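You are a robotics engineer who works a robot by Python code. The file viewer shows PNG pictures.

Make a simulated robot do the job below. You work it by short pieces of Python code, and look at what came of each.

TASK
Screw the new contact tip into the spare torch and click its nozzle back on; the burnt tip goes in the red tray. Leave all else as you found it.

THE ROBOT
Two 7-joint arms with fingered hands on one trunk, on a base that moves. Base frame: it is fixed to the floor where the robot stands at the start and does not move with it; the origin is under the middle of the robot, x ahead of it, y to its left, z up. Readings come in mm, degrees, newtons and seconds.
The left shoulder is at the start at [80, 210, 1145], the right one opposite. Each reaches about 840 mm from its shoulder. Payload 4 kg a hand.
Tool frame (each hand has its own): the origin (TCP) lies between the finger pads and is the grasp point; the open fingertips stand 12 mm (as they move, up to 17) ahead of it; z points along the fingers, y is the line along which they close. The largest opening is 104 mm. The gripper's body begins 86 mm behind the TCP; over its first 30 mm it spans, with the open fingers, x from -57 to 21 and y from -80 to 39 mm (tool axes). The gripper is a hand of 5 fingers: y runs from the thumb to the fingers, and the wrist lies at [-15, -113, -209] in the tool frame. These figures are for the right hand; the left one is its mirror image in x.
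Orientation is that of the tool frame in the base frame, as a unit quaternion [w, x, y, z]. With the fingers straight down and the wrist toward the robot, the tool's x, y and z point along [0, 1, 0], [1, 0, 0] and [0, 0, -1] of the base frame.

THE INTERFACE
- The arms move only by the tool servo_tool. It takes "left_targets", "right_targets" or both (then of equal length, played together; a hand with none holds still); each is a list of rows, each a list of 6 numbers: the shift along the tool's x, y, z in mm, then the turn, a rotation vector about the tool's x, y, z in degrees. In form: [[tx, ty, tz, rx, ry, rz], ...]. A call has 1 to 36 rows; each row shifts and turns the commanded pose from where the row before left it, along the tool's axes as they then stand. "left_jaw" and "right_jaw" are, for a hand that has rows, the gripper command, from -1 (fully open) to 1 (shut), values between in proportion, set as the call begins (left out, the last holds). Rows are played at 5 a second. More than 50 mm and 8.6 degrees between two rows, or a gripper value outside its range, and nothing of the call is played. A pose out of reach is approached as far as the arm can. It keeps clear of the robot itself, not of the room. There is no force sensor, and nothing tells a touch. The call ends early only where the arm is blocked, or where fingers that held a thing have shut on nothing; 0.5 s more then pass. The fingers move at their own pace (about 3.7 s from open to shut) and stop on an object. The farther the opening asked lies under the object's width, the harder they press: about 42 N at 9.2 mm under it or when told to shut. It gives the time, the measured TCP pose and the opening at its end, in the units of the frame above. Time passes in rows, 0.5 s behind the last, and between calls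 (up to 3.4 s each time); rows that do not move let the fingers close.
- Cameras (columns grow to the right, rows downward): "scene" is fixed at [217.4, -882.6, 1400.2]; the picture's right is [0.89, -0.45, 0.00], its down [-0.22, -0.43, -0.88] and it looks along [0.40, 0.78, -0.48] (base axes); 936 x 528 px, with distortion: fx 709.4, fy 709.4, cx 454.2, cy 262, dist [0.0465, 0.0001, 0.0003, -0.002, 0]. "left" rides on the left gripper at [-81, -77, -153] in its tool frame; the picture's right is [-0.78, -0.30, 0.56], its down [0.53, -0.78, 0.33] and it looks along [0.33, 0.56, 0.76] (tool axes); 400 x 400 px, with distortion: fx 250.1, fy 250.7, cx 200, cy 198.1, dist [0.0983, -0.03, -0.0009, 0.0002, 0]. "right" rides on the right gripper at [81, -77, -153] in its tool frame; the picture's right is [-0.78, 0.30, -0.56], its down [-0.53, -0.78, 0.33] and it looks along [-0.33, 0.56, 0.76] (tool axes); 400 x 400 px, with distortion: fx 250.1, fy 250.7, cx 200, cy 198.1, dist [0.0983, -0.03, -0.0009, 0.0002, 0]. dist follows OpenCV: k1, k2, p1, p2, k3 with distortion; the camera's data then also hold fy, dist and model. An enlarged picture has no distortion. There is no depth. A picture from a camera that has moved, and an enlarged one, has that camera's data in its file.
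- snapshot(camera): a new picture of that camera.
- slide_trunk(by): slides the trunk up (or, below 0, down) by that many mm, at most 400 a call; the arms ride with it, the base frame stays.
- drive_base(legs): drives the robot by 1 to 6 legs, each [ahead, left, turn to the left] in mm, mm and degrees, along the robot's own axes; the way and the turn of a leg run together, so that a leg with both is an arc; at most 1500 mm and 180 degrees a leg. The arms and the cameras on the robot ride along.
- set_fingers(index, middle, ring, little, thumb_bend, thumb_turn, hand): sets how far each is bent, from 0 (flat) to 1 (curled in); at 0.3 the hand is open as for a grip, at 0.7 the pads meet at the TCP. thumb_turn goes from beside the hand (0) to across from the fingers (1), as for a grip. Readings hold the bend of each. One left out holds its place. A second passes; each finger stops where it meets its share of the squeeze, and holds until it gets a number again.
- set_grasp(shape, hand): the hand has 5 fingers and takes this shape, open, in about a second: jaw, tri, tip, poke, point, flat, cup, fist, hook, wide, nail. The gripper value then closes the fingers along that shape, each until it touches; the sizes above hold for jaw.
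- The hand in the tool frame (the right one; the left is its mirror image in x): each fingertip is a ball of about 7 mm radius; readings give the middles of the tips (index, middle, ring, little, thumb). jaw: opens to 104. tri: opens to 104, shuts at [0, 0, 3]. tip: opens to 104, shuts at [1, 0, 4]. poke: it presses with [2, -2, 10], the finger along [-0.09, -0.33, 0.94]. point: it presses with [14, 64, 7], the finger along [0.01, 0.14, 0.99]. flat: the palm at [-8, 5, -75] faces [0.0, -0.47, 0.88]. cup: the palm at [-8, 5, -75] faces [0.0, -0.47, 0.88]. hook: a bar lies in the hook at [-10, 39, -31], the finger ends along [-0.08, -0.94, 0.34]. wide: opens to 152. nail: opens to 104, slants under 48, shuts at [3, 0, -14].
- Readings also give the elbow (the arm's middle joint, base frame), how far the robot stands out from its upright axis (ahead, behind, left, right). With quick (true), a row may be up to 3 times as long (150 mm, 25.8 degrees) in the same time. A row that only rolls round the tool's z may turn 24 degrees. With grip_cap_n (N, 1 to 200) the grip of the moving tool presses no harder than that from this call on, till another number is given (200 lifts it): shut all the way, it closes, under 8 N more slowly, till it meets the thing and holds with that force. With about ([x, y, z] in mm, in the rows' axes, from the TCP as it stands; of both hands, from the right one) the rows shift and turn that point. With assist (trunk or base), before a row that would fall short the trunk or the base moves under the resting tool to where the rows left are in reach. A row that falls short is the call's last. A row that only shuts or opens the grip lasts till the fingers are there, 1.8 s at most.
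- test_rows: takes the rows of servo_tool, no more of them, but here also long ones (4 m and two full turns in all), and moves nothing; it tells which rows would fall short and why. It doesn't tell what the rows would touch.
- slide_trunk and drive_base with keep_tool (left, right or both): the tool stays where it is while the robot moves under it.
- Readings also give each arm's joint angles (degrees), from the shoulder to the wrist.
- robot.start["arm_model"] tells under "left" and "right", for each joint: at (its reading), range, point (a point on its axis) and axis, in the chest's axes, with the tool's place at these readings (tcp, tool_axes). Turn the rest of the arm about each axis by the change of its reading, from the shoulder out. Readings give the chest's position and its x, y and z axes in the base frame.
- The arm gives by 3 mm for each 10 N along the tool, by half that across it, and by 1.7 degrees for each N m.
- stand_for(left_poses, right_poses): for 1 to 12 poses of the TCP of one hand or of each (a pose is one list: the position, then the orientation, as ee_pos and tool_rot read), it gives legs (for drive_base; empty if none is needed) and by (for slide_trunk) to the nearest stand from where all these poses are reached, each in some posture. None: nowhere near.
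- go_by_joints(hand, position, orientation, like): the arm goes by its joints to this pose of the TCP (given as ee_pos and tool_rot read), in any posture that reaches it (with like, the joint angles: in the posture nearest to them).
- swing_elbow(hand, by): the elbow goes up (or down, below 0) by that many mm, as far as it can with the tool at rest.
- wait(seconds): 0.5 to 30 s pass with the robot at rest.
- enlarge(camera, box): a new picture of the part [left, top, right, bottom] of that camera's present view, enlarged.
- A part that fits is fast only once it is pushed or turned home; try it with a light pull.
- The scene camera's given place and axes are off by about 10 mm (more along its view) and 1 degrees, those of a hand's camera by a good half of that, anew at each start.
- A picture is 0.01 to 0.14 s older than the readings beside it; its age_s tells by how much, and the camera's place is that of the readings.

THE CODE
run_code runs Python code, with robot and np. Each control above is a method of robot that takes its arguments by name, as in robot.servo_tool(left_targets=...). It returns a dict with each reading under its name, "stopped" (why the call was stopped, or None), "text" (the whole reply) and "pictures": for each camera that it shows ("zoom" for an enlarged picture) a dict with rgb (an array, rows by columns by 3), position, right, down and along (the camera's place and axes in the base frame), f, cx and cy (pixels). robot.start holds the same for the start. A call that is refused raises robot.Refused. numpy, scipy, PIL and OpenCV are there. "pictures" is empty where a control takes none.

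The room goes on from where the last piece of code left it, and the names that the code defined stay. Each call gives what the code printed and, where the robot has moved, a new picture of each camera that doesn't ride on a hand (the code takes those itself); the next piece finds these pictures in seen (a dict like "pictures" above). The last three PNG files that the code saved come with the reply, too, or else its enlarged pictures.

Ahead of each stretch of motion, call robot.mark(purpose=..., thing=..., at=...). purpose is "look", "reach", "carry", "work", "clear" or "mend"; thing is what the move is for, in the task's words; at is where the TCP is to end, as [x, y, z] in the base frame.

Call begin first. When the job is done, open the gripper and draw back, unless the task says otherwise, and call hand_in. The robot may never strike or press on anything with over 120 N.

Request:
begin()

```text
The code runs in /workdir/runs/start0.
time: 0.0
left_ee_pos: [520.9, 31.2, 1107.4]
left_tool_rot: [-0.001, 0.707, 0.707, 0.0]
left_width: 103.7
left_shape: jaw
left_bend: [0.3, 0.3, 0.3, 0.3, 0.3, 0.97]
left_fingertips: [[-6.7, 58.3, 2.6], [11.3, 59.7, 4.1], [28.3, 59.4, -0.2], [42.7, 57.5, -19.6], [0.4, -59.5, 1.9]]
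left_joint angles: [-43.8, 74.3, 22.4, 88.7, -44.5, -115.4, -5.5]
left_elbow: [278.2, 9.6, 1046.5]
right_ee_pos: [434.7, -417.7, 1025.5]
right_tool_rot: [0.0, 0.707, 0.707, 0.0]
right_width: 103.6
right_shape: jaw
right_bend: [0.3, 0.3, 0.3, 0.3, 0.3, 0.97]
right_fingertips: [[6.3, 57.7, 3.8], [-10.9, 58.7, 3.7], [-28.0, 58.9, -0.5], [-42.9, 56.9, -18.4], [-0.2, -59.1, 1.5]]
right_joint angles: [60.4, 56.3, -21.8, 104.2, 48.0, -115.4, -5.0]
right_elbow: [193.6, -419.3, 960.3]
trunk travel left (down, up): [-520.0, 320.0]
robot x, y, heading: [-1.1, -0.1, 0.1]
stands out: [596.0, 270.0, 299.0, 494.0]
chest position: [4.3, -2.3, 1145.0]
chest axes: [[1.0, 0.0, -0.0025], [0.0, 1.0, 0.0016], [0.0025, -0.0016, 1.0]]
at 0 s; pictures: scene
```

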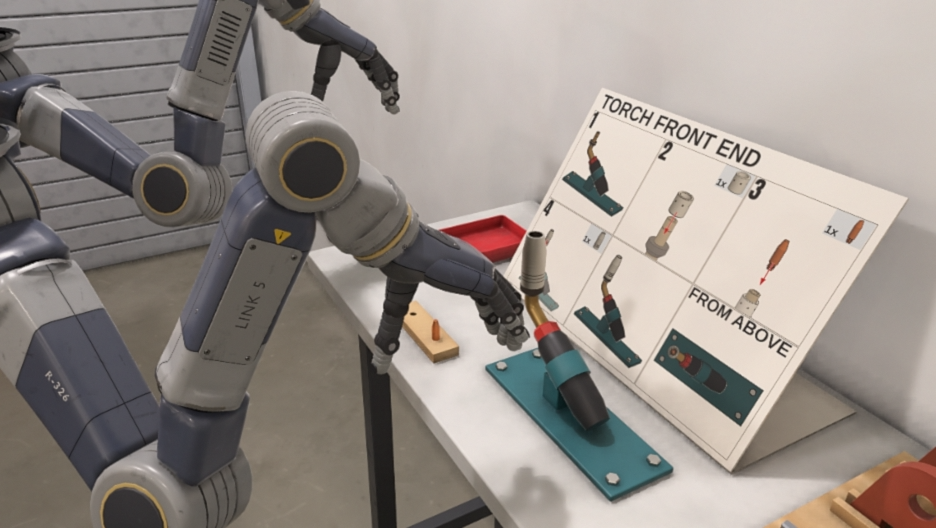

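```python
import cv2, json
from PIL import Image
print(robot.start.keys())
print(robot.start['arm_model'])
def save(p,n):
    Image.fromarray(p['rgb']).save(n)
r=robot.enlarge(camera='scene',box=[520,80,920,380]); save(r['pictures']['zoom'],'a.png'); print(r['pictures']['zoom']['rgb'].shape)
r=robot.enlarge(camera='scene',box=[380,200,680,420]); save(r['pictures']['zoom'],'b.png')
r=robot.enlarge(camera='scene',box=[480,215,600,345]); save(r['pictures']['zoom'],'c.png')
print({k:v for k,v in r['pictures']['zoom'].items() if k!='rgb'})
```

```text
dict_keys(['stopped', 'text', 'time', 'left_ee_pos', 'left_tool_rot', 'left_width', 'left_shape', 'left_bend', 'left_fingertips', 'left_joint angles', 'left_elbow', 'right_ee_pos', 'right_tool_rot', 'right_width', 'right_shape', 'right_bend', 'right_fingertips', 'right_joint angles', 'right_elbow', 'trunk travel left (down, up)', 'robot x, y, heading', 'stands out', 'chest position', 'chest axes', 'pictures', 'arm_model'])
{'left': {'at': [-43.77, 74.34, 22.36, 88.72, -44.49, -115.42, -5.53], 'range': [[-107.0, 107.0], [-66.0, 124.0], [-147.0, 147.0], [2.0, 147.0], [-164.0, 164.0], [-115.0, 115.0], [-172.0, 172.0]], 'point': [[77.0, 212.0, 69.9], [77.2, 211.8, -0.1], [139.8, 151.9, -24.1], [277.1, 9.8, -98.0], [307.3, 31.7, -7.3], [400.4, 49.8, 173.3], [442.7, 49.7, 117.6]], 'axis': [[-0.0025, 0.0016, 1.0], [-0.6917, -0.7222, -0.0006], [-0.696, 0.6665, 0.2671], [-0.5665, -0.7383, 0.3661], [-0.4566, -0.0887, -0.8853], [0.0766, -0.9952, 0.0601], [-0.6046, 0.0016, 0.7965]], 'slides': [False, False, False, False, False, False, False], 'tcp': [514.6, 34.4, -35.5], 'tool_axes': [[0.0001, 1.0, -0.0019], [1.0, -0.0001, 0.0035], [0.0035, -0.0019, -1.0]]}, 'right': {'at': [60.37, 56.3, -21.8, 104.18, 48.01, -115.41, -5.04], 'range': [[-107.0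, 107.0], [-66.0, 124.0], [-147.0, 147.0], [2.0, 147.0], [-164.0, 164.0], [-115.0, 115.0], [-172.0, 172.0]], 'point': [[77.0, -208.0, 70.6], [77.2, -208.2, 0.6], [114.3, -273.3, -49.1], [189.4, -420.1, -180.7], [222.5, -412.2, -88.7], [315.7, -428.1, 92.1], [358.1, -428.2, 36.3]], 'axis': [[0.0025, -0.0016, -1.0], [-0.8693, -0.4943, -0.0014], [0.4126, -0.7241, -0.5527], [-0.706, -0.6376, 0.3083], [0.457, -0.0776, 0.8861], [-0.0702, -0.9962, -0.051], [0.6049, -0.0018, -0.7963]], 'slides': [False, False, False, False, False, False, False], 'tcp': [430.0, -413.5, -116.7], 'tool_axes': [[0.0002, 1.0, -0.0022], [1.0, -0.0001, 0.0038], [0.0038, -0.0022, -1.0]]}}
(526, 936, 3)
{'position': array([ 217.4, -882.6, 1400.2]), 'right': array([ 0.8921, -0.4518,  0.    ]), 'down': array([-0.2159, -0.4262, -0.8785]), 'along': array([ 0.3969,  0.7837, -0.4778]), 'f': 2870.3, 'cx': 120.9, 'cy': 190.1, 'age_s': 0.029}
at 0 s; pictures: a.png, b.png, c.png
```

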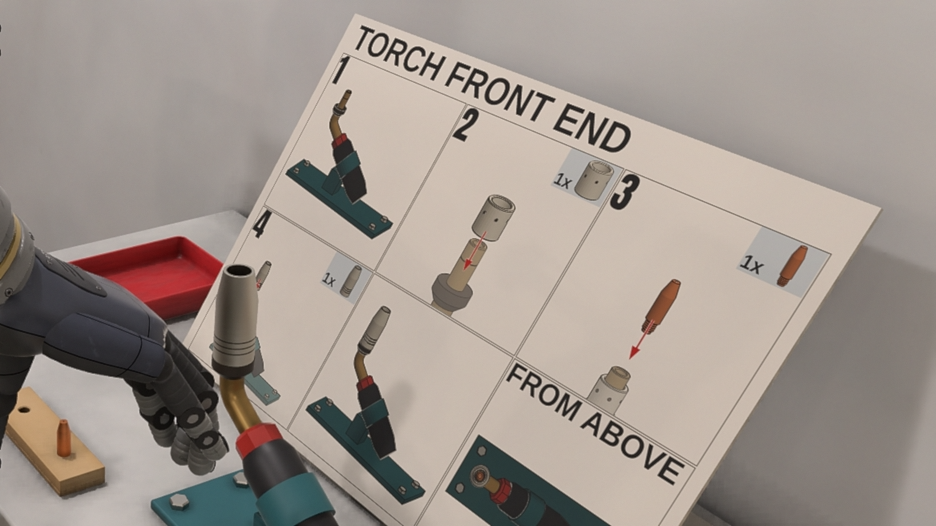

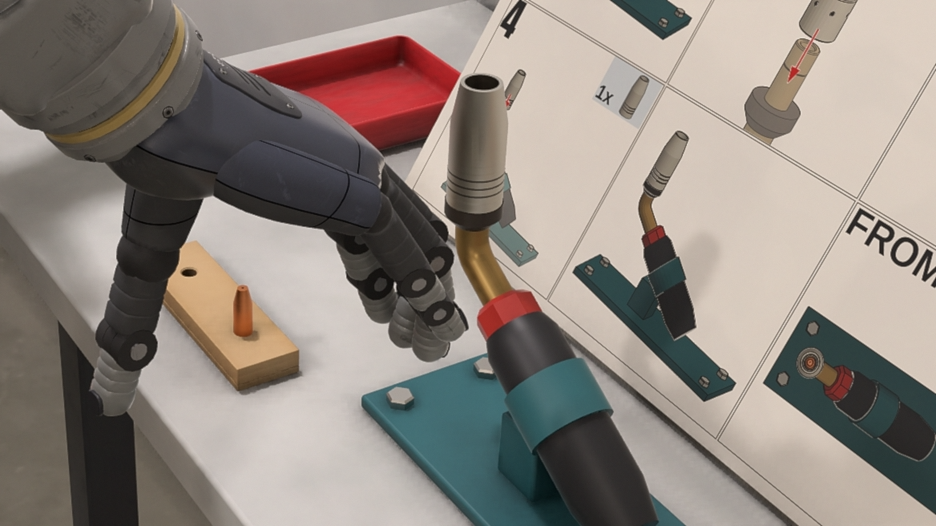

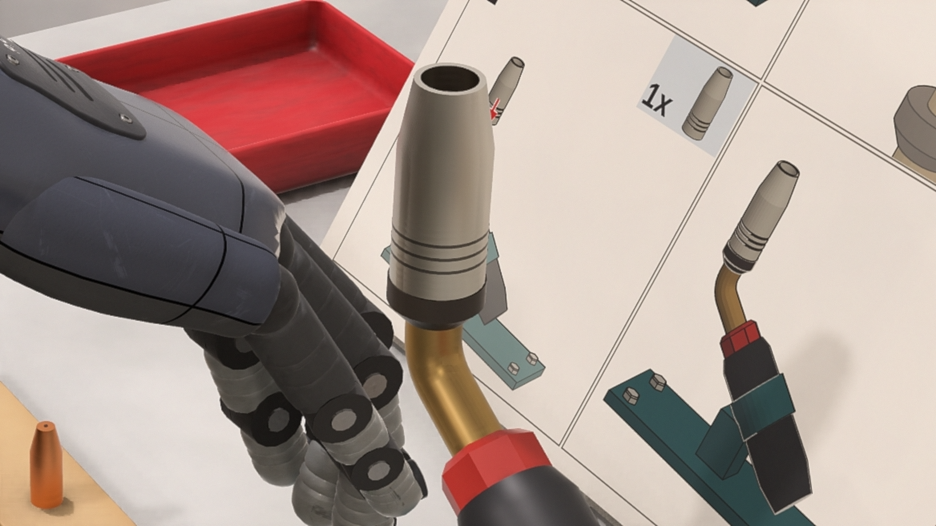

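```python
P={}
for c in ['left','right']:
    r=robot.snapshot(camera=c); p=r['pictures'][c]; P[c+'0']=p
    print({k:v for k,v in p.items() if k!='rgb'})
    Image.fromarray(p['rgb']).resize((800,800),Image.LANCZOS).save(c+'.png')
r=robot.enlarge(camera='scene',box=[620,150,880,340]); save(r['pictures']['zoom'],'a.png')
```

```text
{'position': array([ 443.9,  -51.2, 1260.2]), 'right': array([-0.2961, -0.7751, -0.5581]), 'down': array([-0.7765,  0.5357, -0.3319]), 'along': array([ 0.5563,  0.3351, -0.7604]), 'f': 250.1, 'cx': 200.0, 'cy': 198.1, 'fy': 250.7, 'dist': array([ 0.0983, -0.03  , -0.0009,  0.0002,  0.    ]), 'model': 'radial', 'age_s': 0.053}
{'position': array([ 358.7, -334.3, 1178.6]), 'right': array([ 0.2967, -0.7765,  0.5558]), 'down': array([-0.7767, -0.5349, -0.3328]), 'along': array([ 0.5558, -0.333 , -0.7617]), 'f': 250.1, 'cx': 200.0, 'cy': 198.1, 'fy': 250.7, 'dist': array([ 0.0983, -0.03  , -0.0009,  0.0002,  0.    ]), 'model': 'radial', 'age_s': 0.046}
at 0 s; pictures: left.png, right.png, a.png
```

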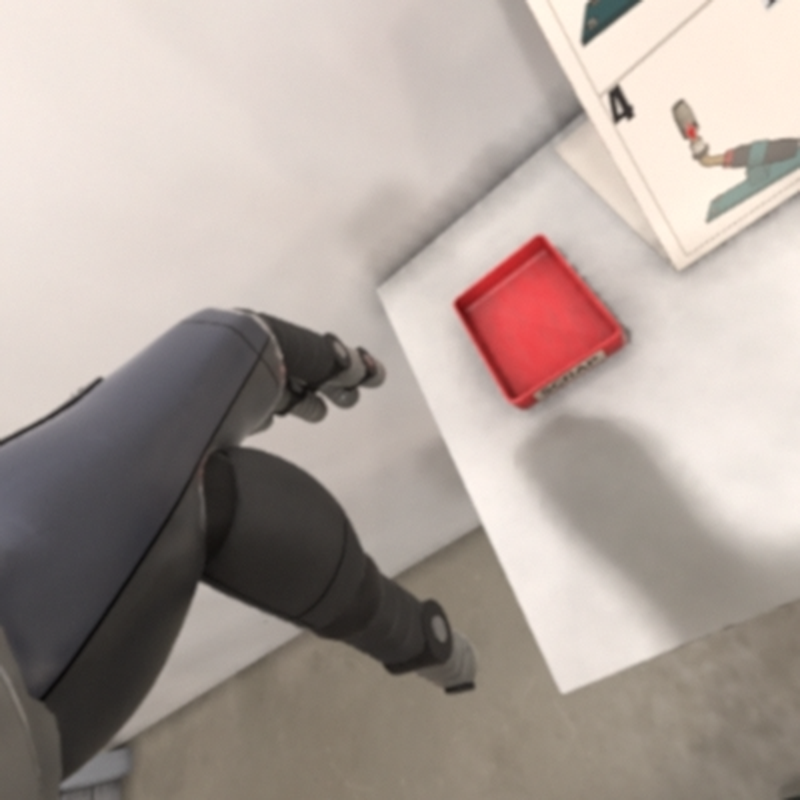

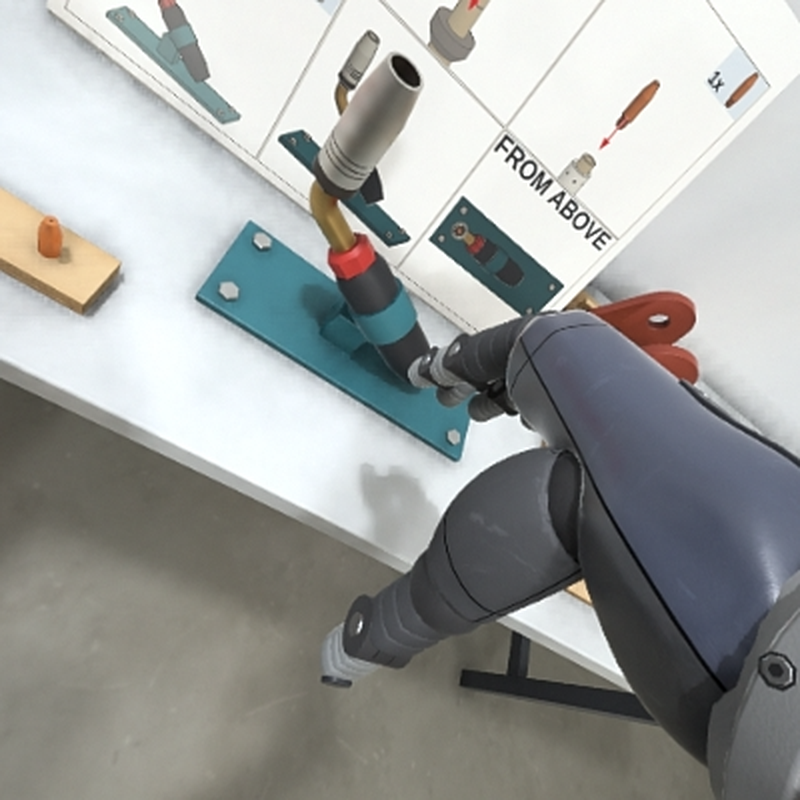

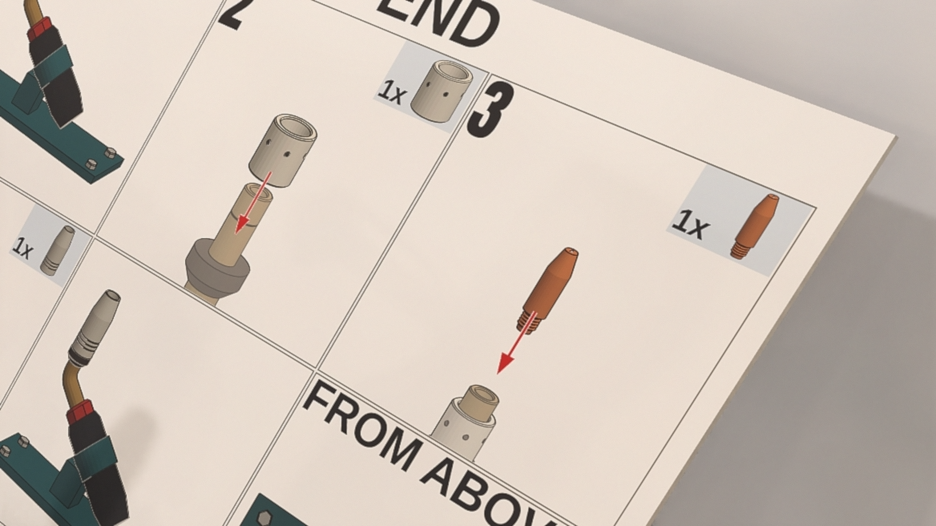

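```python
def zoom(cam,box,name=None):
    r=robot.enlarge(camera=cam,box=box); p=r['pictures']['zoom']
    if name: save(p,name+'.png'); P[name]=p
    print(name,p['rgb'].shape,{k:np.round(v,3).tolist() for k,v in p.items() if k in('f','cx','cy','position')})
    return p
zoom('right',[140,15,230,105],'r_noz')
zoom('right',[0,85,70,155],'r_tip')
zoom('scene',[390,295,480,370],'s_tip')
```

```text
r_noz (400, 400, 3) {'position': [358.7, -334.3, 1178.6], 'f': 1130.2, 'cx': 266.4, 'cy': 801.7}
r_tip (400, 400, 3) {'position': [358.7, -334.3, 1178.6], 'f': 1476.9, 'cx': 1133.0, 'cy': 641.1}
s_tip (526, 936, 3) {'position': [217.4, -882.6, 1400.2], 'f': 4978.4, 'cx': 602.4, 'cy': -231.6}
at 0 s; pictures: r_noz.png, r_tip.png, s_tip.png
```

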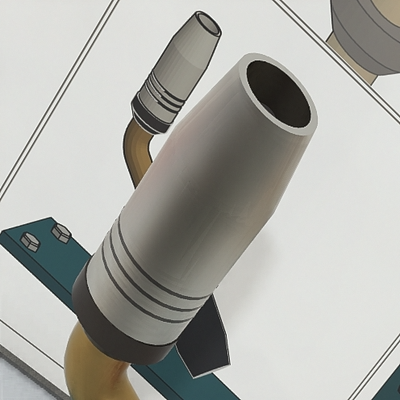

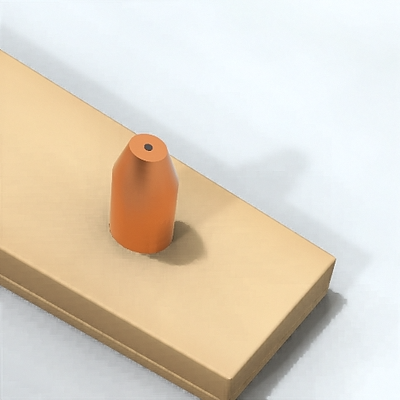

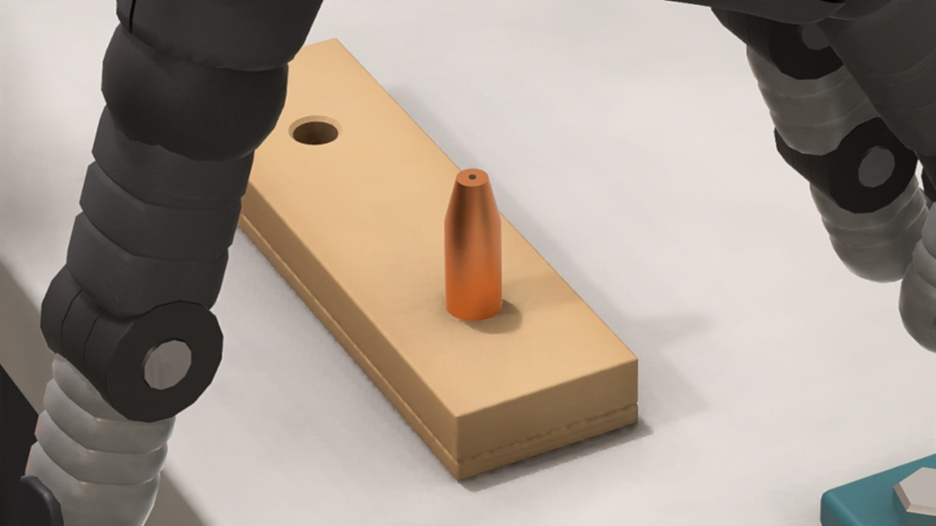

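```python
from scipy.spatial.transform import Rotation as Rot
from scipy.optimize import least_squares
np.set_printoptions(precision=2,suppress=True,linewidth=160)
def ray(p,uv):
    u,v=uv
    if 'dist' in p and p.get('dist') is not None:
        K=np.array([[p['f'],0,p['cx']],[0,p.get('fy',p['f']),p['cy']],[0,0,1]])
        x,y=cv2.undistortPoints(np.array([[[u,v]]],float),K,np.array(p['dist'],float))[0,0]
    else:
        x=(u-p['cx'])/p['f']; y=(v-p['cy'])/p['f']
    d=x*np.array(p['right'])+y*np.array(p['down'])+np.array(p['along'])
    return np.array(p['position'],float), d/np.linalg.norm(d)
def proj(p,X):
    d=np.array(X,float)-p['position']
    c=np.array([d@p['right'],d@p['down'],d@p['along']])
    if 'dist' in p:
        K=np.array([[p['f'],0,p['cx']],[0,p.get('fy',p['f']),p['cy']],[0,0,1]])
        return cv2.projectPoints(c.reshape(1,3),np.zeros(3),np.zeros(3),K,np.array(p['dist'],float))[0][0,0]
    return np.array([p['cx']+p['f']*c[0]/c[2],p['cy']+p['f']*c[1]/c[2]])
def tri(*obs):
    A=np.zeros((3,3));b=np.zeros(3);rs=[ray(p,uv) for p,uv in obs]
    for o,d in rs:
        M=np.eye(3)-np.outer(d,d);A+=M;b+=M@o
    X=np.linalg.solve(A,b)
    return X,[round(float(np.linalg.norm(np.cross(X-o,d))),2) for o,d in rs]
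def onz(p,uv,z):
    o,d=ray(p,uv); return o+d*(z-o[2])/d[2]
P['scene0']=robot.snapshot(camera='scene')['pictures']['scene']
zoom('scene',[495,220,575,310],'s_noz')
zoom('scene',[470,330,690,510],'s_plate')
zoom('right',[90,100,240,240],'r_plate')
print('tip top',tri((P['s_tip'],(472,177)),(P['r_tip'],(148.5,147))))
print('block c1',tri((P['s_tip'],(457,417)),(P['r_tip'],(229,378))))
print('block c2',tri((P['s_tip'],(637,359)),(P['r_tip'],(335,259))))
```

```text
s_noz (526, 936, 3) {'position': [217.4, -882.6, 1400.2], 'f': 4144.9, 'cx': -3.9, 'cy': 245.3}
s_plate (526, 936, 3) {'position': [217.4, -882.6, 1400.2], 'f': 2084.8, 'cx': 99.4, 'cy': -199.1}
r_plate (400, 400, 3) {'position': [358.7, -334.3, 1178.6], 'f': 676.6, 'cx': 292.2, 'cy': 273.9}
tip top (array([ 509.67, -248.24,  939.06]), [5.13, 5.13])
block c1 (array([ 494.79, -273.44,  911.93]), [4.49, 4.49])
block c2 (array([ 528.48, -272.13,  910.89]), [5.27, 5.27])
at 0 s; pictures: s_noz.png, s_plate.png, r_plate.png
```

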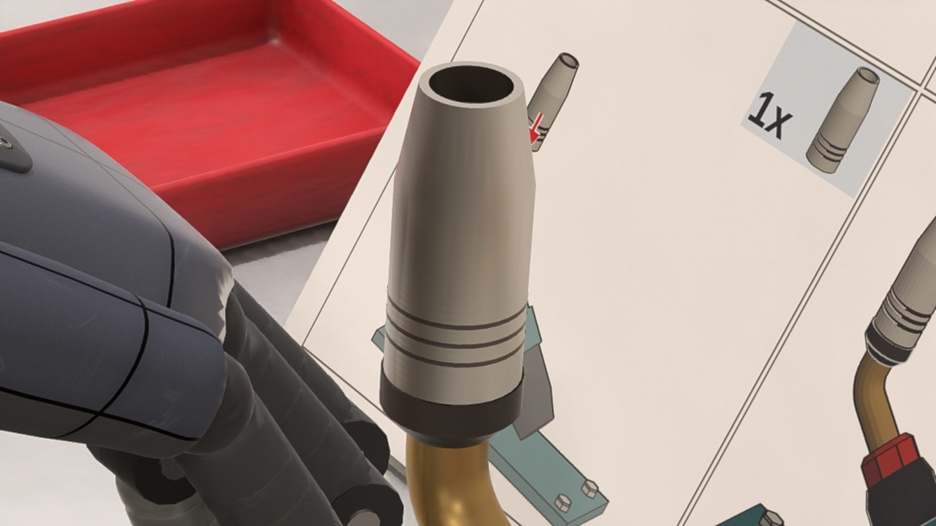

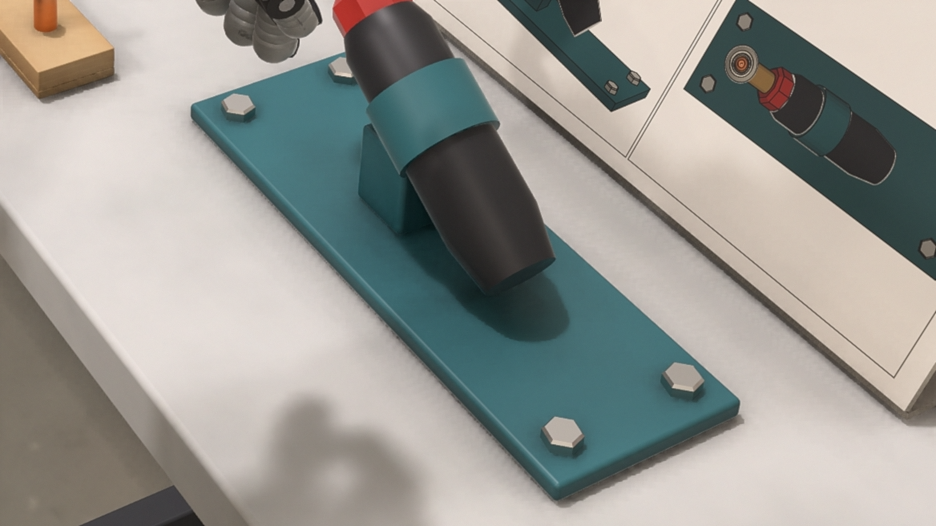

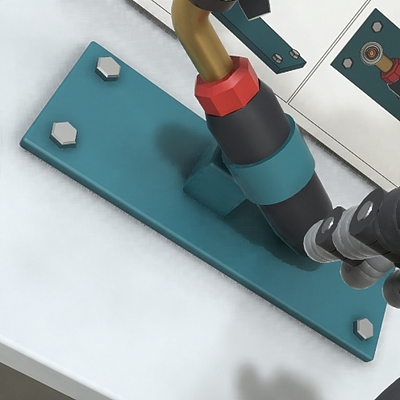

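```python
print('noz top',tri((P['s_noz'],(471.5,84)),(P['r_noz'],(279,94))))
print('bolt1',tri((P['s_plate'],(238.5,102.5)),(P['r_plate'],(64,131.5))))
print('bolt3',tri((P['s_plate'],(563,431)),(P['r_plate'],(364.5,328))))
s=P['scene0'];l=P['left0'];rr=P['right0']
print('tray far-right',tri((s,(503,214)),(l,(227.5,151))), tri((s,(503,214)),(l,(271,118))))
for uv in [(227.5,151),(271,118),(313,167),(259,203)]: print('tray',onz(l,uv,922))
for uv in [(188,145),(281,346),(340,135)]: print('table',onz(l,uv,897))
for uv in [(730,471),(856,413),(305,255)]: print('table s',onz(s,uv,897))
print('card',tri((s,(693,283)),(rr,(252,63))),tri((s,(879,223)),(rr,(385,42))))
zoom('left',[215,105,325,215],'l_tray')
zoom('scene',[420,190,560,280],'s_tray')
zoom('left',[280,0,400,140],'l_card')
```

```text
noz top (array([ 586.94, -334.18, 1067.6 ]), [7.64, 7.64])
bolt1 (array([ 557.64, -321.29,  906.15]), [5.76, 5.76])
bolt3 (array([ 566.98, -511.93,  899.76]), [5.91, 5.91])
tray far-right (array([756.65,  17.2 , 914.76]), [6.36, 6.36]) (array([708.08, -69.47, 963.83]), [1.72, 1.72])
tray [741.85  15.68 922.  ]
tray [742.75 -71.78 922.  ]
tray [625.51 -76.84 922.  ]
tray [621.58  10.46 922.  ]
table [845.55  90.64 897.  ]
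table [450.66  77.43 897.  ]
table [ 660.15 -131.04  897.  ]
table s [ 682.05 -550.06  897.  ]
table s [ 863.71 -546.83  897.  ]
table s [444.81  64.08 897.  ]
card (array([ 741.35, -410.61, 1008.75]), [7.45, 7.45]) (array([ 812.67, -540.32, 1118.8 ]), [7.56, 7.56])
l_tray (400, 400, 3) {'position': [443.9, -51.2, 1260.2], 'f': 922.7, 'cx': -53.0, 'cy': 337.7}
s_tray (526, 936, 3) {'position': [217.4, -882.6, 1400.2], 'f': 4144.9, 'cx': 258.9, 'cy': 420.4}
l_card (400, 400, 3) {'position': [443.9, -51.2, 1260.2], 'f': 755.1, 'cx': -187.1, 'cy': 566.0}
at 0 s; pictures: l_tray.png, s_tray.png, l_card.png
```

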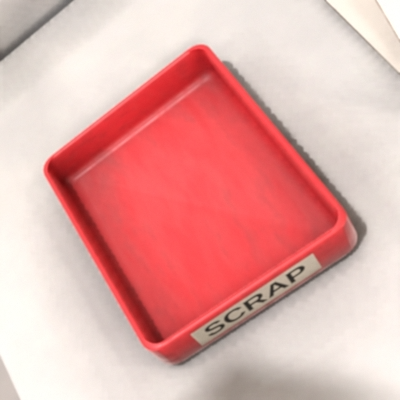

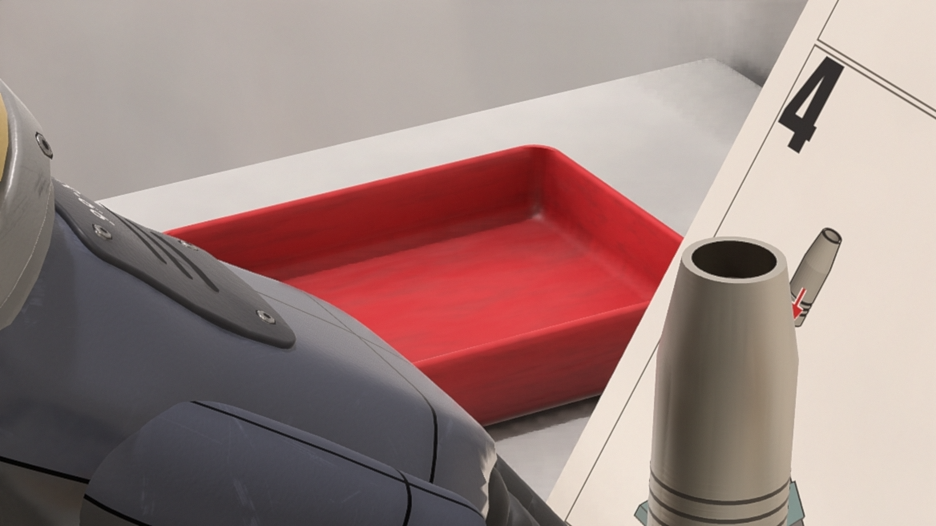

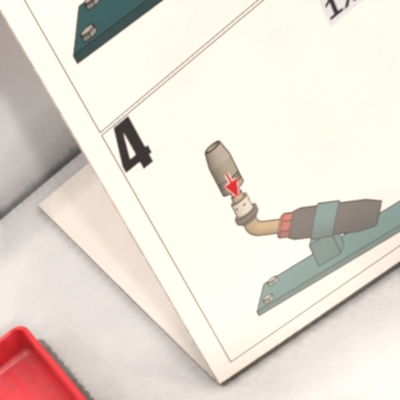

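```python
AM=robot.start['arm_model']
def rv(a,t):
    a=np.array(a,float);a=a/np.linalg.norm(a);K=np.array([[0,-a[2],a[1]],[a[2],0,-a[0]],[-a[1],a[0],0]])
    return np.eye(3)+np.sin(t)*K+(1-np.cos(t))*K@K
def fk(h,q,jac=False):
    m=AM[h];R=np.eye(3);t=np.zeros(3);pts=[];axs=[]
    for i in range(7):
        p=np.array(m['point'][i]);a=np.array(m['axis'][i])
        pts.append(R@p+t);axs.append(R@a)
        Ri=rv(a,np.radians(q[i]-m['at'][i]))
        t=t+R@(p-Ri@p);R=R@Ri
    tcp=R@np.array(m['tcp'])+t;Rt=R@np.array(m['tool_axes']).T
    if jac:
        J=np.array([np.r_[np.cross(a,tcp-p),a*200] for a,p in zip(axs,pts)]).T
        return tcp,Rt,pts,J
    return tcp,Rt,pts
def ik(h,p,R,q0,it=60,center=0.05):
    rg=np.array(AM[h]['range']);q=np.array(q0,float);mid=rg.mean(1);half=(rg[:,1]-rg[:,0])/2
    for k in range(it):
        t,Rt,pts,J=fk(h,q,True)
        e=np.r_[p-t,200*Rot.from_matrix(R@Rt.T).as_rotvec()]
        free=np.ones(7,bool)
        for _ in range(3):
            Jf=J*free
            Ji=Jf.T@np.linalg.inv(Jf@Jf.T+25*np.eye(6))
            u=(q-mid)/half
            dq=Ji@e+(np.diag(free*1.)-Ji@Jf)@(-center*u**5*free)*(k<it-8)
            qn=q+np.degrees(dq)
            bad=((qn<rg[:,0])&(q<=rg[:,0]+1e-6))|((qn>rg[:,1])&(q>=rg[:,1]-1e-6))
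            if not bad.any():break
            free&=~bad
        s=max(1,np.abs(dq).max()/0.3)
        q=np.clip(q+np.degrees(dq)/s,rg[:,0],rg[:,1])
    t,Rt,pts=fk(h,q)
    return q,np.linalg.norm(np.r_[p-t,200*Rot.from_matrix(R@Rt.T).as_rotvec()]),pts
R0=np.array([[0,1,0],[1,0,0],[0,0,-1.]]).T
def Rz(d): return rv([0,0,1],np.radians(d))
def rollrange(h,X,chest,q0=None,verbose=False):
    q0=q0 if q0 is not None else AM[h]['at']
    out={}
    qc,e,_=ik(h,X-chest,R0,q0)
    for sg in(1,-1):
        q=qc
        for a in range(0,260,15):
            q,e,pts=ik(h,X-chest,Rz(sg*a)@R0,q,it=25)
            out[sg*a]=e<1.5
            if verbose: print(sg*a,q,round(e,1),pts[3]+chest)
            if e>1.5 and a>60:break
    return [a for a in sorted(out) if out[a]]
X=np.array([585,-335,1050.])
for h in['right','left']:
  for b in [(0,0),(0,-150),(0,-300),(80,-150),(80,-300)]:
    for dz in(100,200,300):
        o=rollrange(h,X,np.array([4+b[0],-2+b[1],1145+dz]))
        print(h,b,dz,(o[0],o[-1],len(o)) if o else None)
```

```text
right (0, 0) 100 (-135, 105, 17)
right (0, 0) 200 (-135, 105, 17)
right (0, 0) 300 (-120, 90, 15)
right (0, -150) 100 (-135, 135, 19)
right (0, -150) 200 (-135, 120, 18)
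right (0, -150) 300 (-120, 105, 16)
right (0, -300) 100 (-105, 120, 16)
right (0, -300) 200 (-105, 120, 16)
right (0, -300) 300 (-90, 105, 14)
right (80, -150) 100 (-135, 195, 23)
right (80, -150) 200 (-180, 195, 26)
right (80, -150) 300 (-180, 195, 26)
right (80, -300) 100 (-135, 195, 23)
right (80, -300) 200 (-150, 210, 25)
right (80, -300) 300 (-135, 180, 22)
left (0, 0) 100 None
left (0, 0) 200 None
left (0, 0) 300 None
left (0, -150) 100 (-90, 30, 9)
left (0, -150) 200 (-90, 30, 9)
left (0, -150) 300 (-75, 15, 7)
left (0, -300) 100 (-120, 75, 14)
left (0, -300) 200 (-120, 75, 14)
left (0, -300) 300 (-105, 60, 12)
left (80, -150) 100 (-120, 60, 13)
left (80, -150) 200 (-120, 45, 12)
left (80, -150) 300 (-105, 45, 11)
left (80, -300) 100 (-165, 120, 20)
left (80, -300) 200 (-165, 120, 20)
left (80, -300) 300 (-150, 105, 18)
at 0 s; pictures: none, as the robot has not moved
```

```python
LM={'noz':np.array([586.9,-334.2,1067.6]),'tip':np.array([509.7,-248.2,939.1]),'b1':np.array([557.6,-321.3,906.2]),'b3':np.array([567,-511.9,899.8])}
def zc(cam,uv,half=None):
    u,v=uv
    if cam=='scene':
        hw,hh=(78,44) if half is None else (half*936/528,half); W,H=936,528
    else:
        hw=hh=half or 33; W=H=400
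    u=min(max(u,hw),W-hw);v=min(max(v,hh),H-hh)
    return robot.enlarge(camera=cam,box=[int(round(u-hw)),int(round(v-hh)),int(round(u+hw)),int(round(v+hh))])['pictures']['zoom']
def tozoom(p,uv,z):
    o,d=ray(p,uv);return proj(z,o+d*500)
def crop(z,c,half=60,scale=3,label='',marks=()):
    c=np.round(c).astype(int);x0,y0=c[0]-half,c[1]-half
    im=np.array(Image.fromarray(z['rgb']).crop((x0,y0,x0+2*half,y0+2*half)).resize((2*half*scale,)*2,Image.BICUBIC)).copy()
    for x in range((x0//20+1)*20,x0+2*half,20):
        X=int((x-x0+.5)*scale);cv2.line(im,(X,0),(X,6),(0,0,255),1);cv2.putText(im,str(x),(X-12,17),0,0.35,(0,0,255),1)
    for y in range((y0//20+1)*20,y0+2*half,20):
        Y=int((y-y0+.5)*scale);cv2.line(im,(0,Y),(6,Y),(0,0,255),1);cv2.putText(im,str(y),(8,Y+4),0,0.35,(0,0,255),1)
    for m in marks:
        cv2.drawMarker(im,(int((m[0]-x0+.5)*scale),int((m[1]-y0+.5)*scale)),(0,255,0),cv2.MARKER_CROSS,12,1)
    cv2.putText(im,label,(40,im.shape[0]-8),0,0.6,(255,0,255),2)
    return im
def sheet(ims,name,n=4):
    while len(ims)%n: ims=ims+[np.zeros_like(ims[0])]
    Image.fromarray(np.vstack([np.hstack(ims[i:i+n]) for i in range(0,len(ims),n)])).save(name)
Z={}
guess={'s':{'noz':(536,234),'tip':(435.5,320),'b1':(501.5,365),'b3':(613,478),'c1':(692,283),'c2':(879,223),'c3':(634,384),'c4':(612,235)},
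 'r0':{'noz':(202,36),'tip':(26,110),'b1':(114,145),'b3':(227,219),'c1':(252,63),'c2':(385,42),'c3':(199,133),'c5':(128,79)}}
ims=[]
for k,cam,p in(('s','scene',s),('r0','right',rr)):
    for n,uv in guess[k].items():
        z=zc(cam,uv);Z[k,n]=z;c=tozoom(p,uv,z);z['g']=c
        ims.append(crop(z,c,60,3,k+' '+n,[c]))
sheet(ims[:8],'a.png');sheet(ims[8:],'b.png')
Z['s','hand0']=zc('scene',(450,325),55); save(Z['s','hand0'],'c.png')
Z['r0','index']=zc('right',(220,185));Z['r0','thumb']=zc('right',(175,325))
RD={'r0':robot.start}
```

```text
at 0 s; pictures: a.png, b.png, c.png
```

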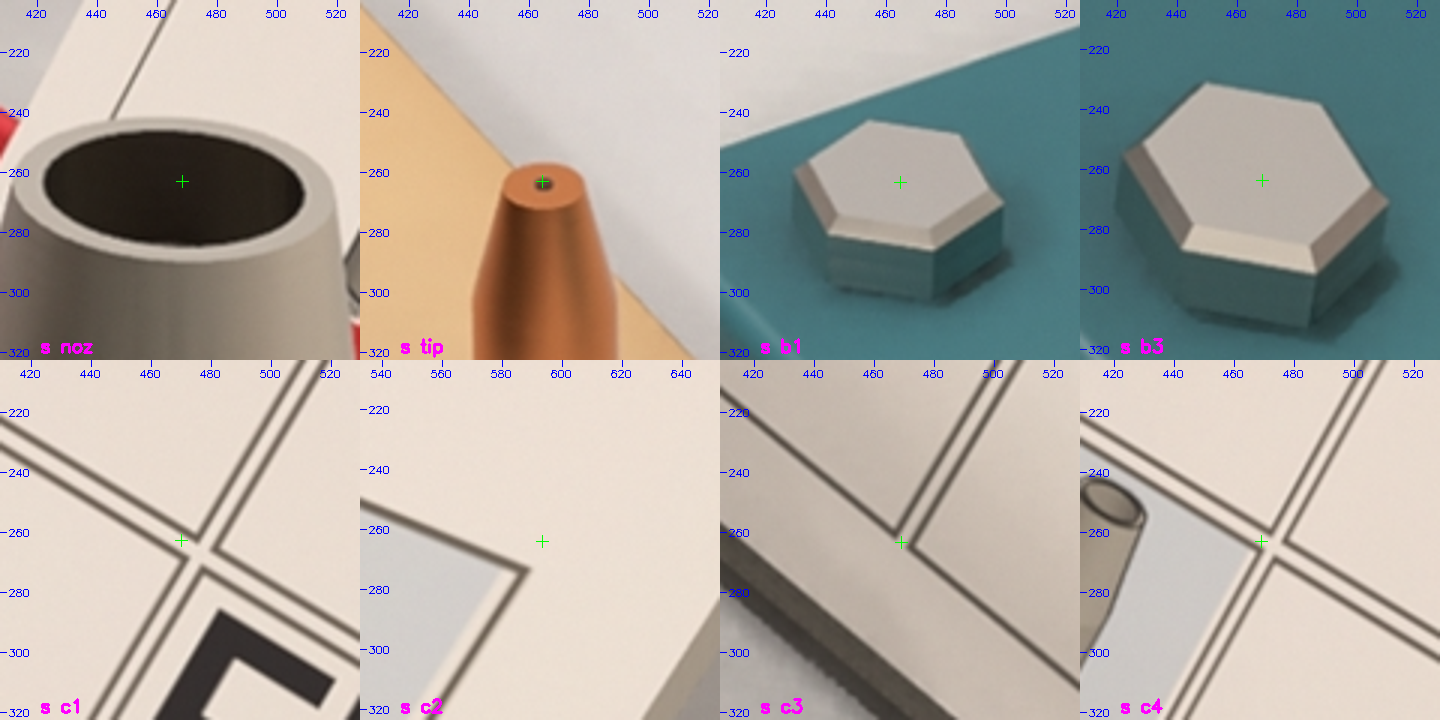

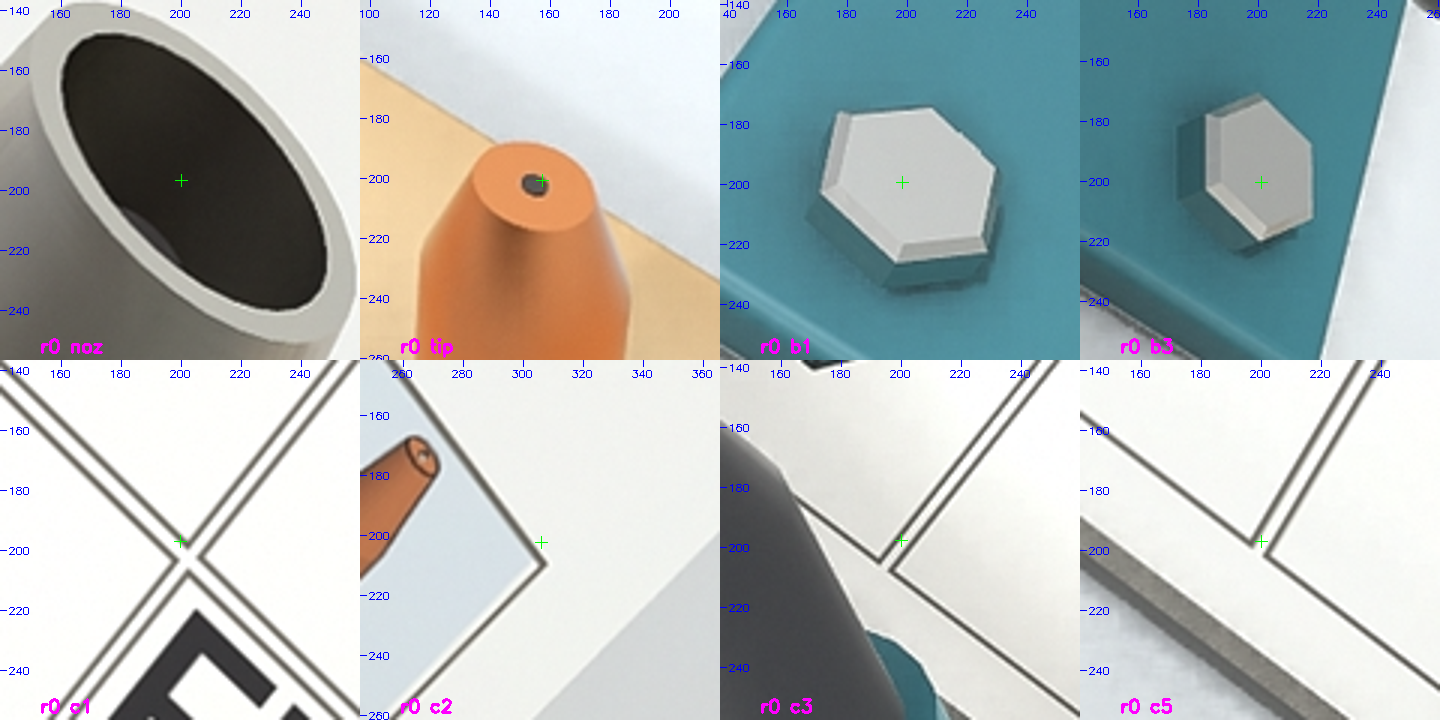

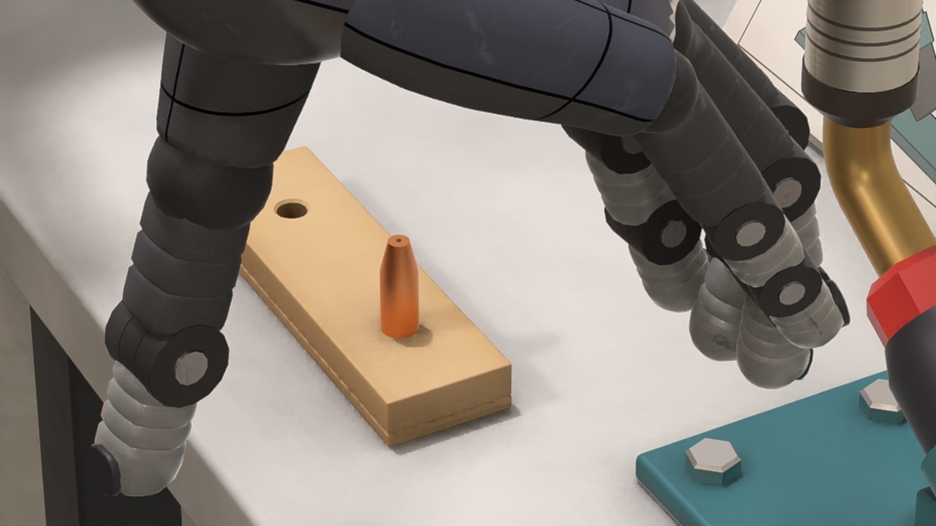

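```python
OBS={}
def pick(keys,pts,half=60,scale=3,n=4):
    S=2*half*scale
    for i,(k,pt) in enumerate(zip(keys,pts)):
        if pt is None: continue
        z=Z[k];c=np.round(z['g']).astype(int)
        u=(pt[0]-S*(i%n)+.5)/scale-.5+c[0]-half; v=(pt[1]-S*(i//n)+.5)/scale-.5+c[1]-half
        OBS[k]=(u,v)
pick([('s',n) for n in guess['s']],[(174.5,188.5),(543.5,184),(898.7,175),(1257.5,163.7),(201,553),(528,570),(902.5,540.5),(1273,545)])
pick([('r0',n) for n in guess['r0']],[(195,172),(535,185),(917,174.7),(1266,163),(188,559),(545,565),(884.5,566.5),(1259,550.5)])
def q2R(q): return Rot.from_quat([q[1],q[2],q[3],q[0]]).as_matrix()
def R2q(R): q=Rot.from_matrix(R).as_quat(); return [q[3],q[0],q[1],q[2]]
def show(r):
    global LAST; LAST=r
    R=q2R(r['right_tool_rot'])
    print('t',r['time'],'stopped',r['stopped'],'pos',r['right_ee_pos'],'yaw',round(np.degrees(np.arctan2(R[1,1],R[0,1])),1),'z',np.round(R[:,2],3).tolist(),'w',r['right_width'])
    print(' tips',r['right_fingertips'],'bend',r['right_bend']);print(' q',r['right_joint angles'],'elbow',r['right_elbow'],'chest',r['chest position'])
robot.mark(purpose='reach',thing='nozzle',at=[585,-335,1036])
r=robot.slide_trunk(by=130);show(r)
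r=robot.set_grasp(shape='tri',hand='right');show(r);RD['r1']=r
p=robot.snapshot(camera='right')['pictures']['right'];P['r1']=p
print({k:v for k,v in p.items() if k!='rgb'})
Image.fromarray(p['rgb']).resize((800,800),Image.LANCZOS).save('right.png')
```

```text
t 2.1 stopped None pos [435.1, -417.8, 1154.3] yaw 0.0 z [0.0, 0.0, -1.0] w 103.6
 tips [[6.3, 57.7, 3.8], [-10.9, 58.7, 3.7], [-28.0, 58.9, -0.5], [-42.9, 56.9, -18.4], [-0.2, -59.1, 1.5]] bend [0.3, 0.3, 0.3, 0.3, 0.3, 0.97]
 q [60.5, 56.2, -21.9, 104.2, 48.1, -115.4, -5.1] elbow [191.3, -420.1, 1093.9] chest [3.2, -3.3, 1275.4]
t 3.0 stopped None pos [434.2, -417.2, 1154.8] yaw 0.0 z [0.0, 0.0, -1.0] w 102.0
 tips [[9.6, 57.8, 3.0], [-8.2, 58.7, 3.9], [-25.3, -7.2, -49.7], [-37.1, -9.1, -56.4], [-0.2, -59.1, 1.5]] bend [0.31, 0.3, 0.92, 0.92, 0.3, 0.97]
 q [60.4, 56.3, -21.9, 104.2, 48.1, -115.4, -5.0] elbow [191.7, -424.3, 1089.5] chest [3.1, -3.2, 1275.4]
{'position': array([ 358.3, -334.7, 1307.9]), 'right': array([ 0.3 , -0.78,  0.55]), 'down': array([-0.78, -0.53, -0.33]), 'along': array([ 0.55, -0.33, -0.76]), 'f': 250.1, 'cx': 200.0, 'cy': 198.1, 'fy': 250.7, 'dist': array([ 0.1 , -0.03, -0.  ,  0.  ,  0.  ]), 'model': 'radial', 'age_s': 0.043}
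at 3 s; pictures: scene, right.png
```

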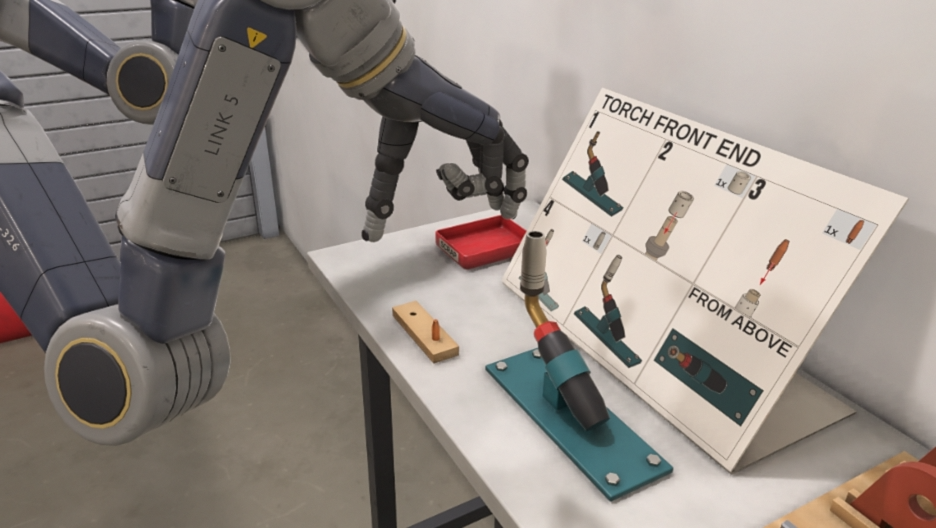

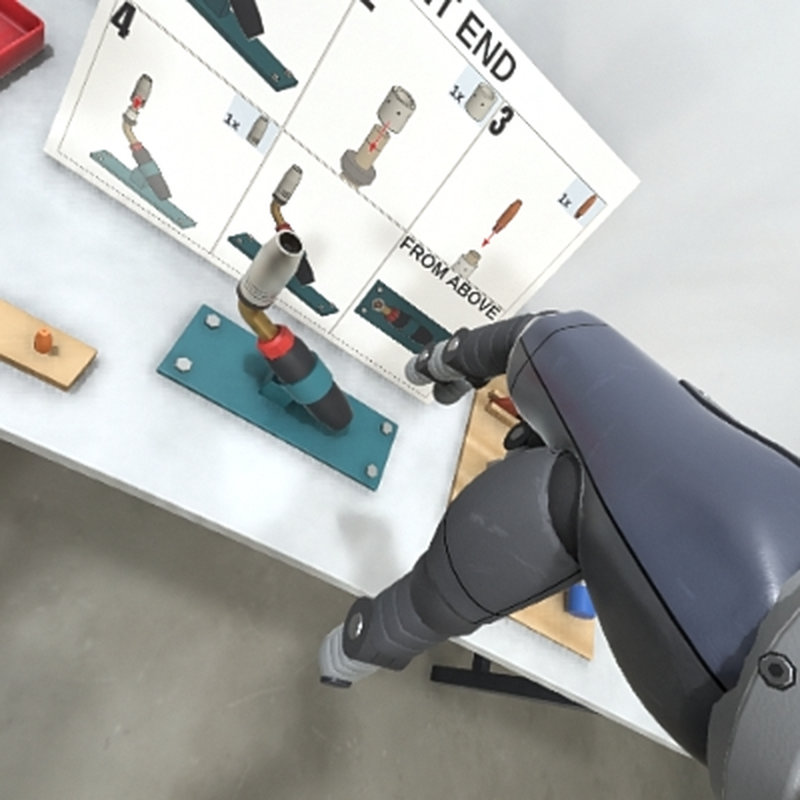

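```python
guess['r1']={'noz':(144.5,121),'tip':(22,166),'b1':(92,182),'b3':(185.5,235),'c1':(203,115),'c2':(303,104),'c3':(165.5,166),'c4':(141.5,64.5),'c5':(106,127),'b2':(106,160),'b4':(193,214),'c6':(29,76)}
guess['s2']={'b4':(654,458.5),'hole':(412.5,314),'c6':(508,283),'c7':(601,89)}
def grab(k,cam,p,g,store=None,half=60,scale=3):
    ims=[]
    for n,uv in g.items():
        z=zc(cam,uv);Z[store or k,n]=z;c=tozoom(p,uv,z);z['g']=c
        ims.append(crop(z,c,half,scale,k+' '+n,[c]))
    return ims
ims=grab('r1','right',P['r1'],guess['r1'])+grab('s','scene',s,guess['s2'])
sheet(ims[:8],'a.png');sheet(ims[8:],'b.png')
Z['s','hand1']=zc('scene',(445,195),55); save(Z['s','hand1'],'c.png')
```

```text
at 3 s; pictures: a.png, b.png, c.png
```

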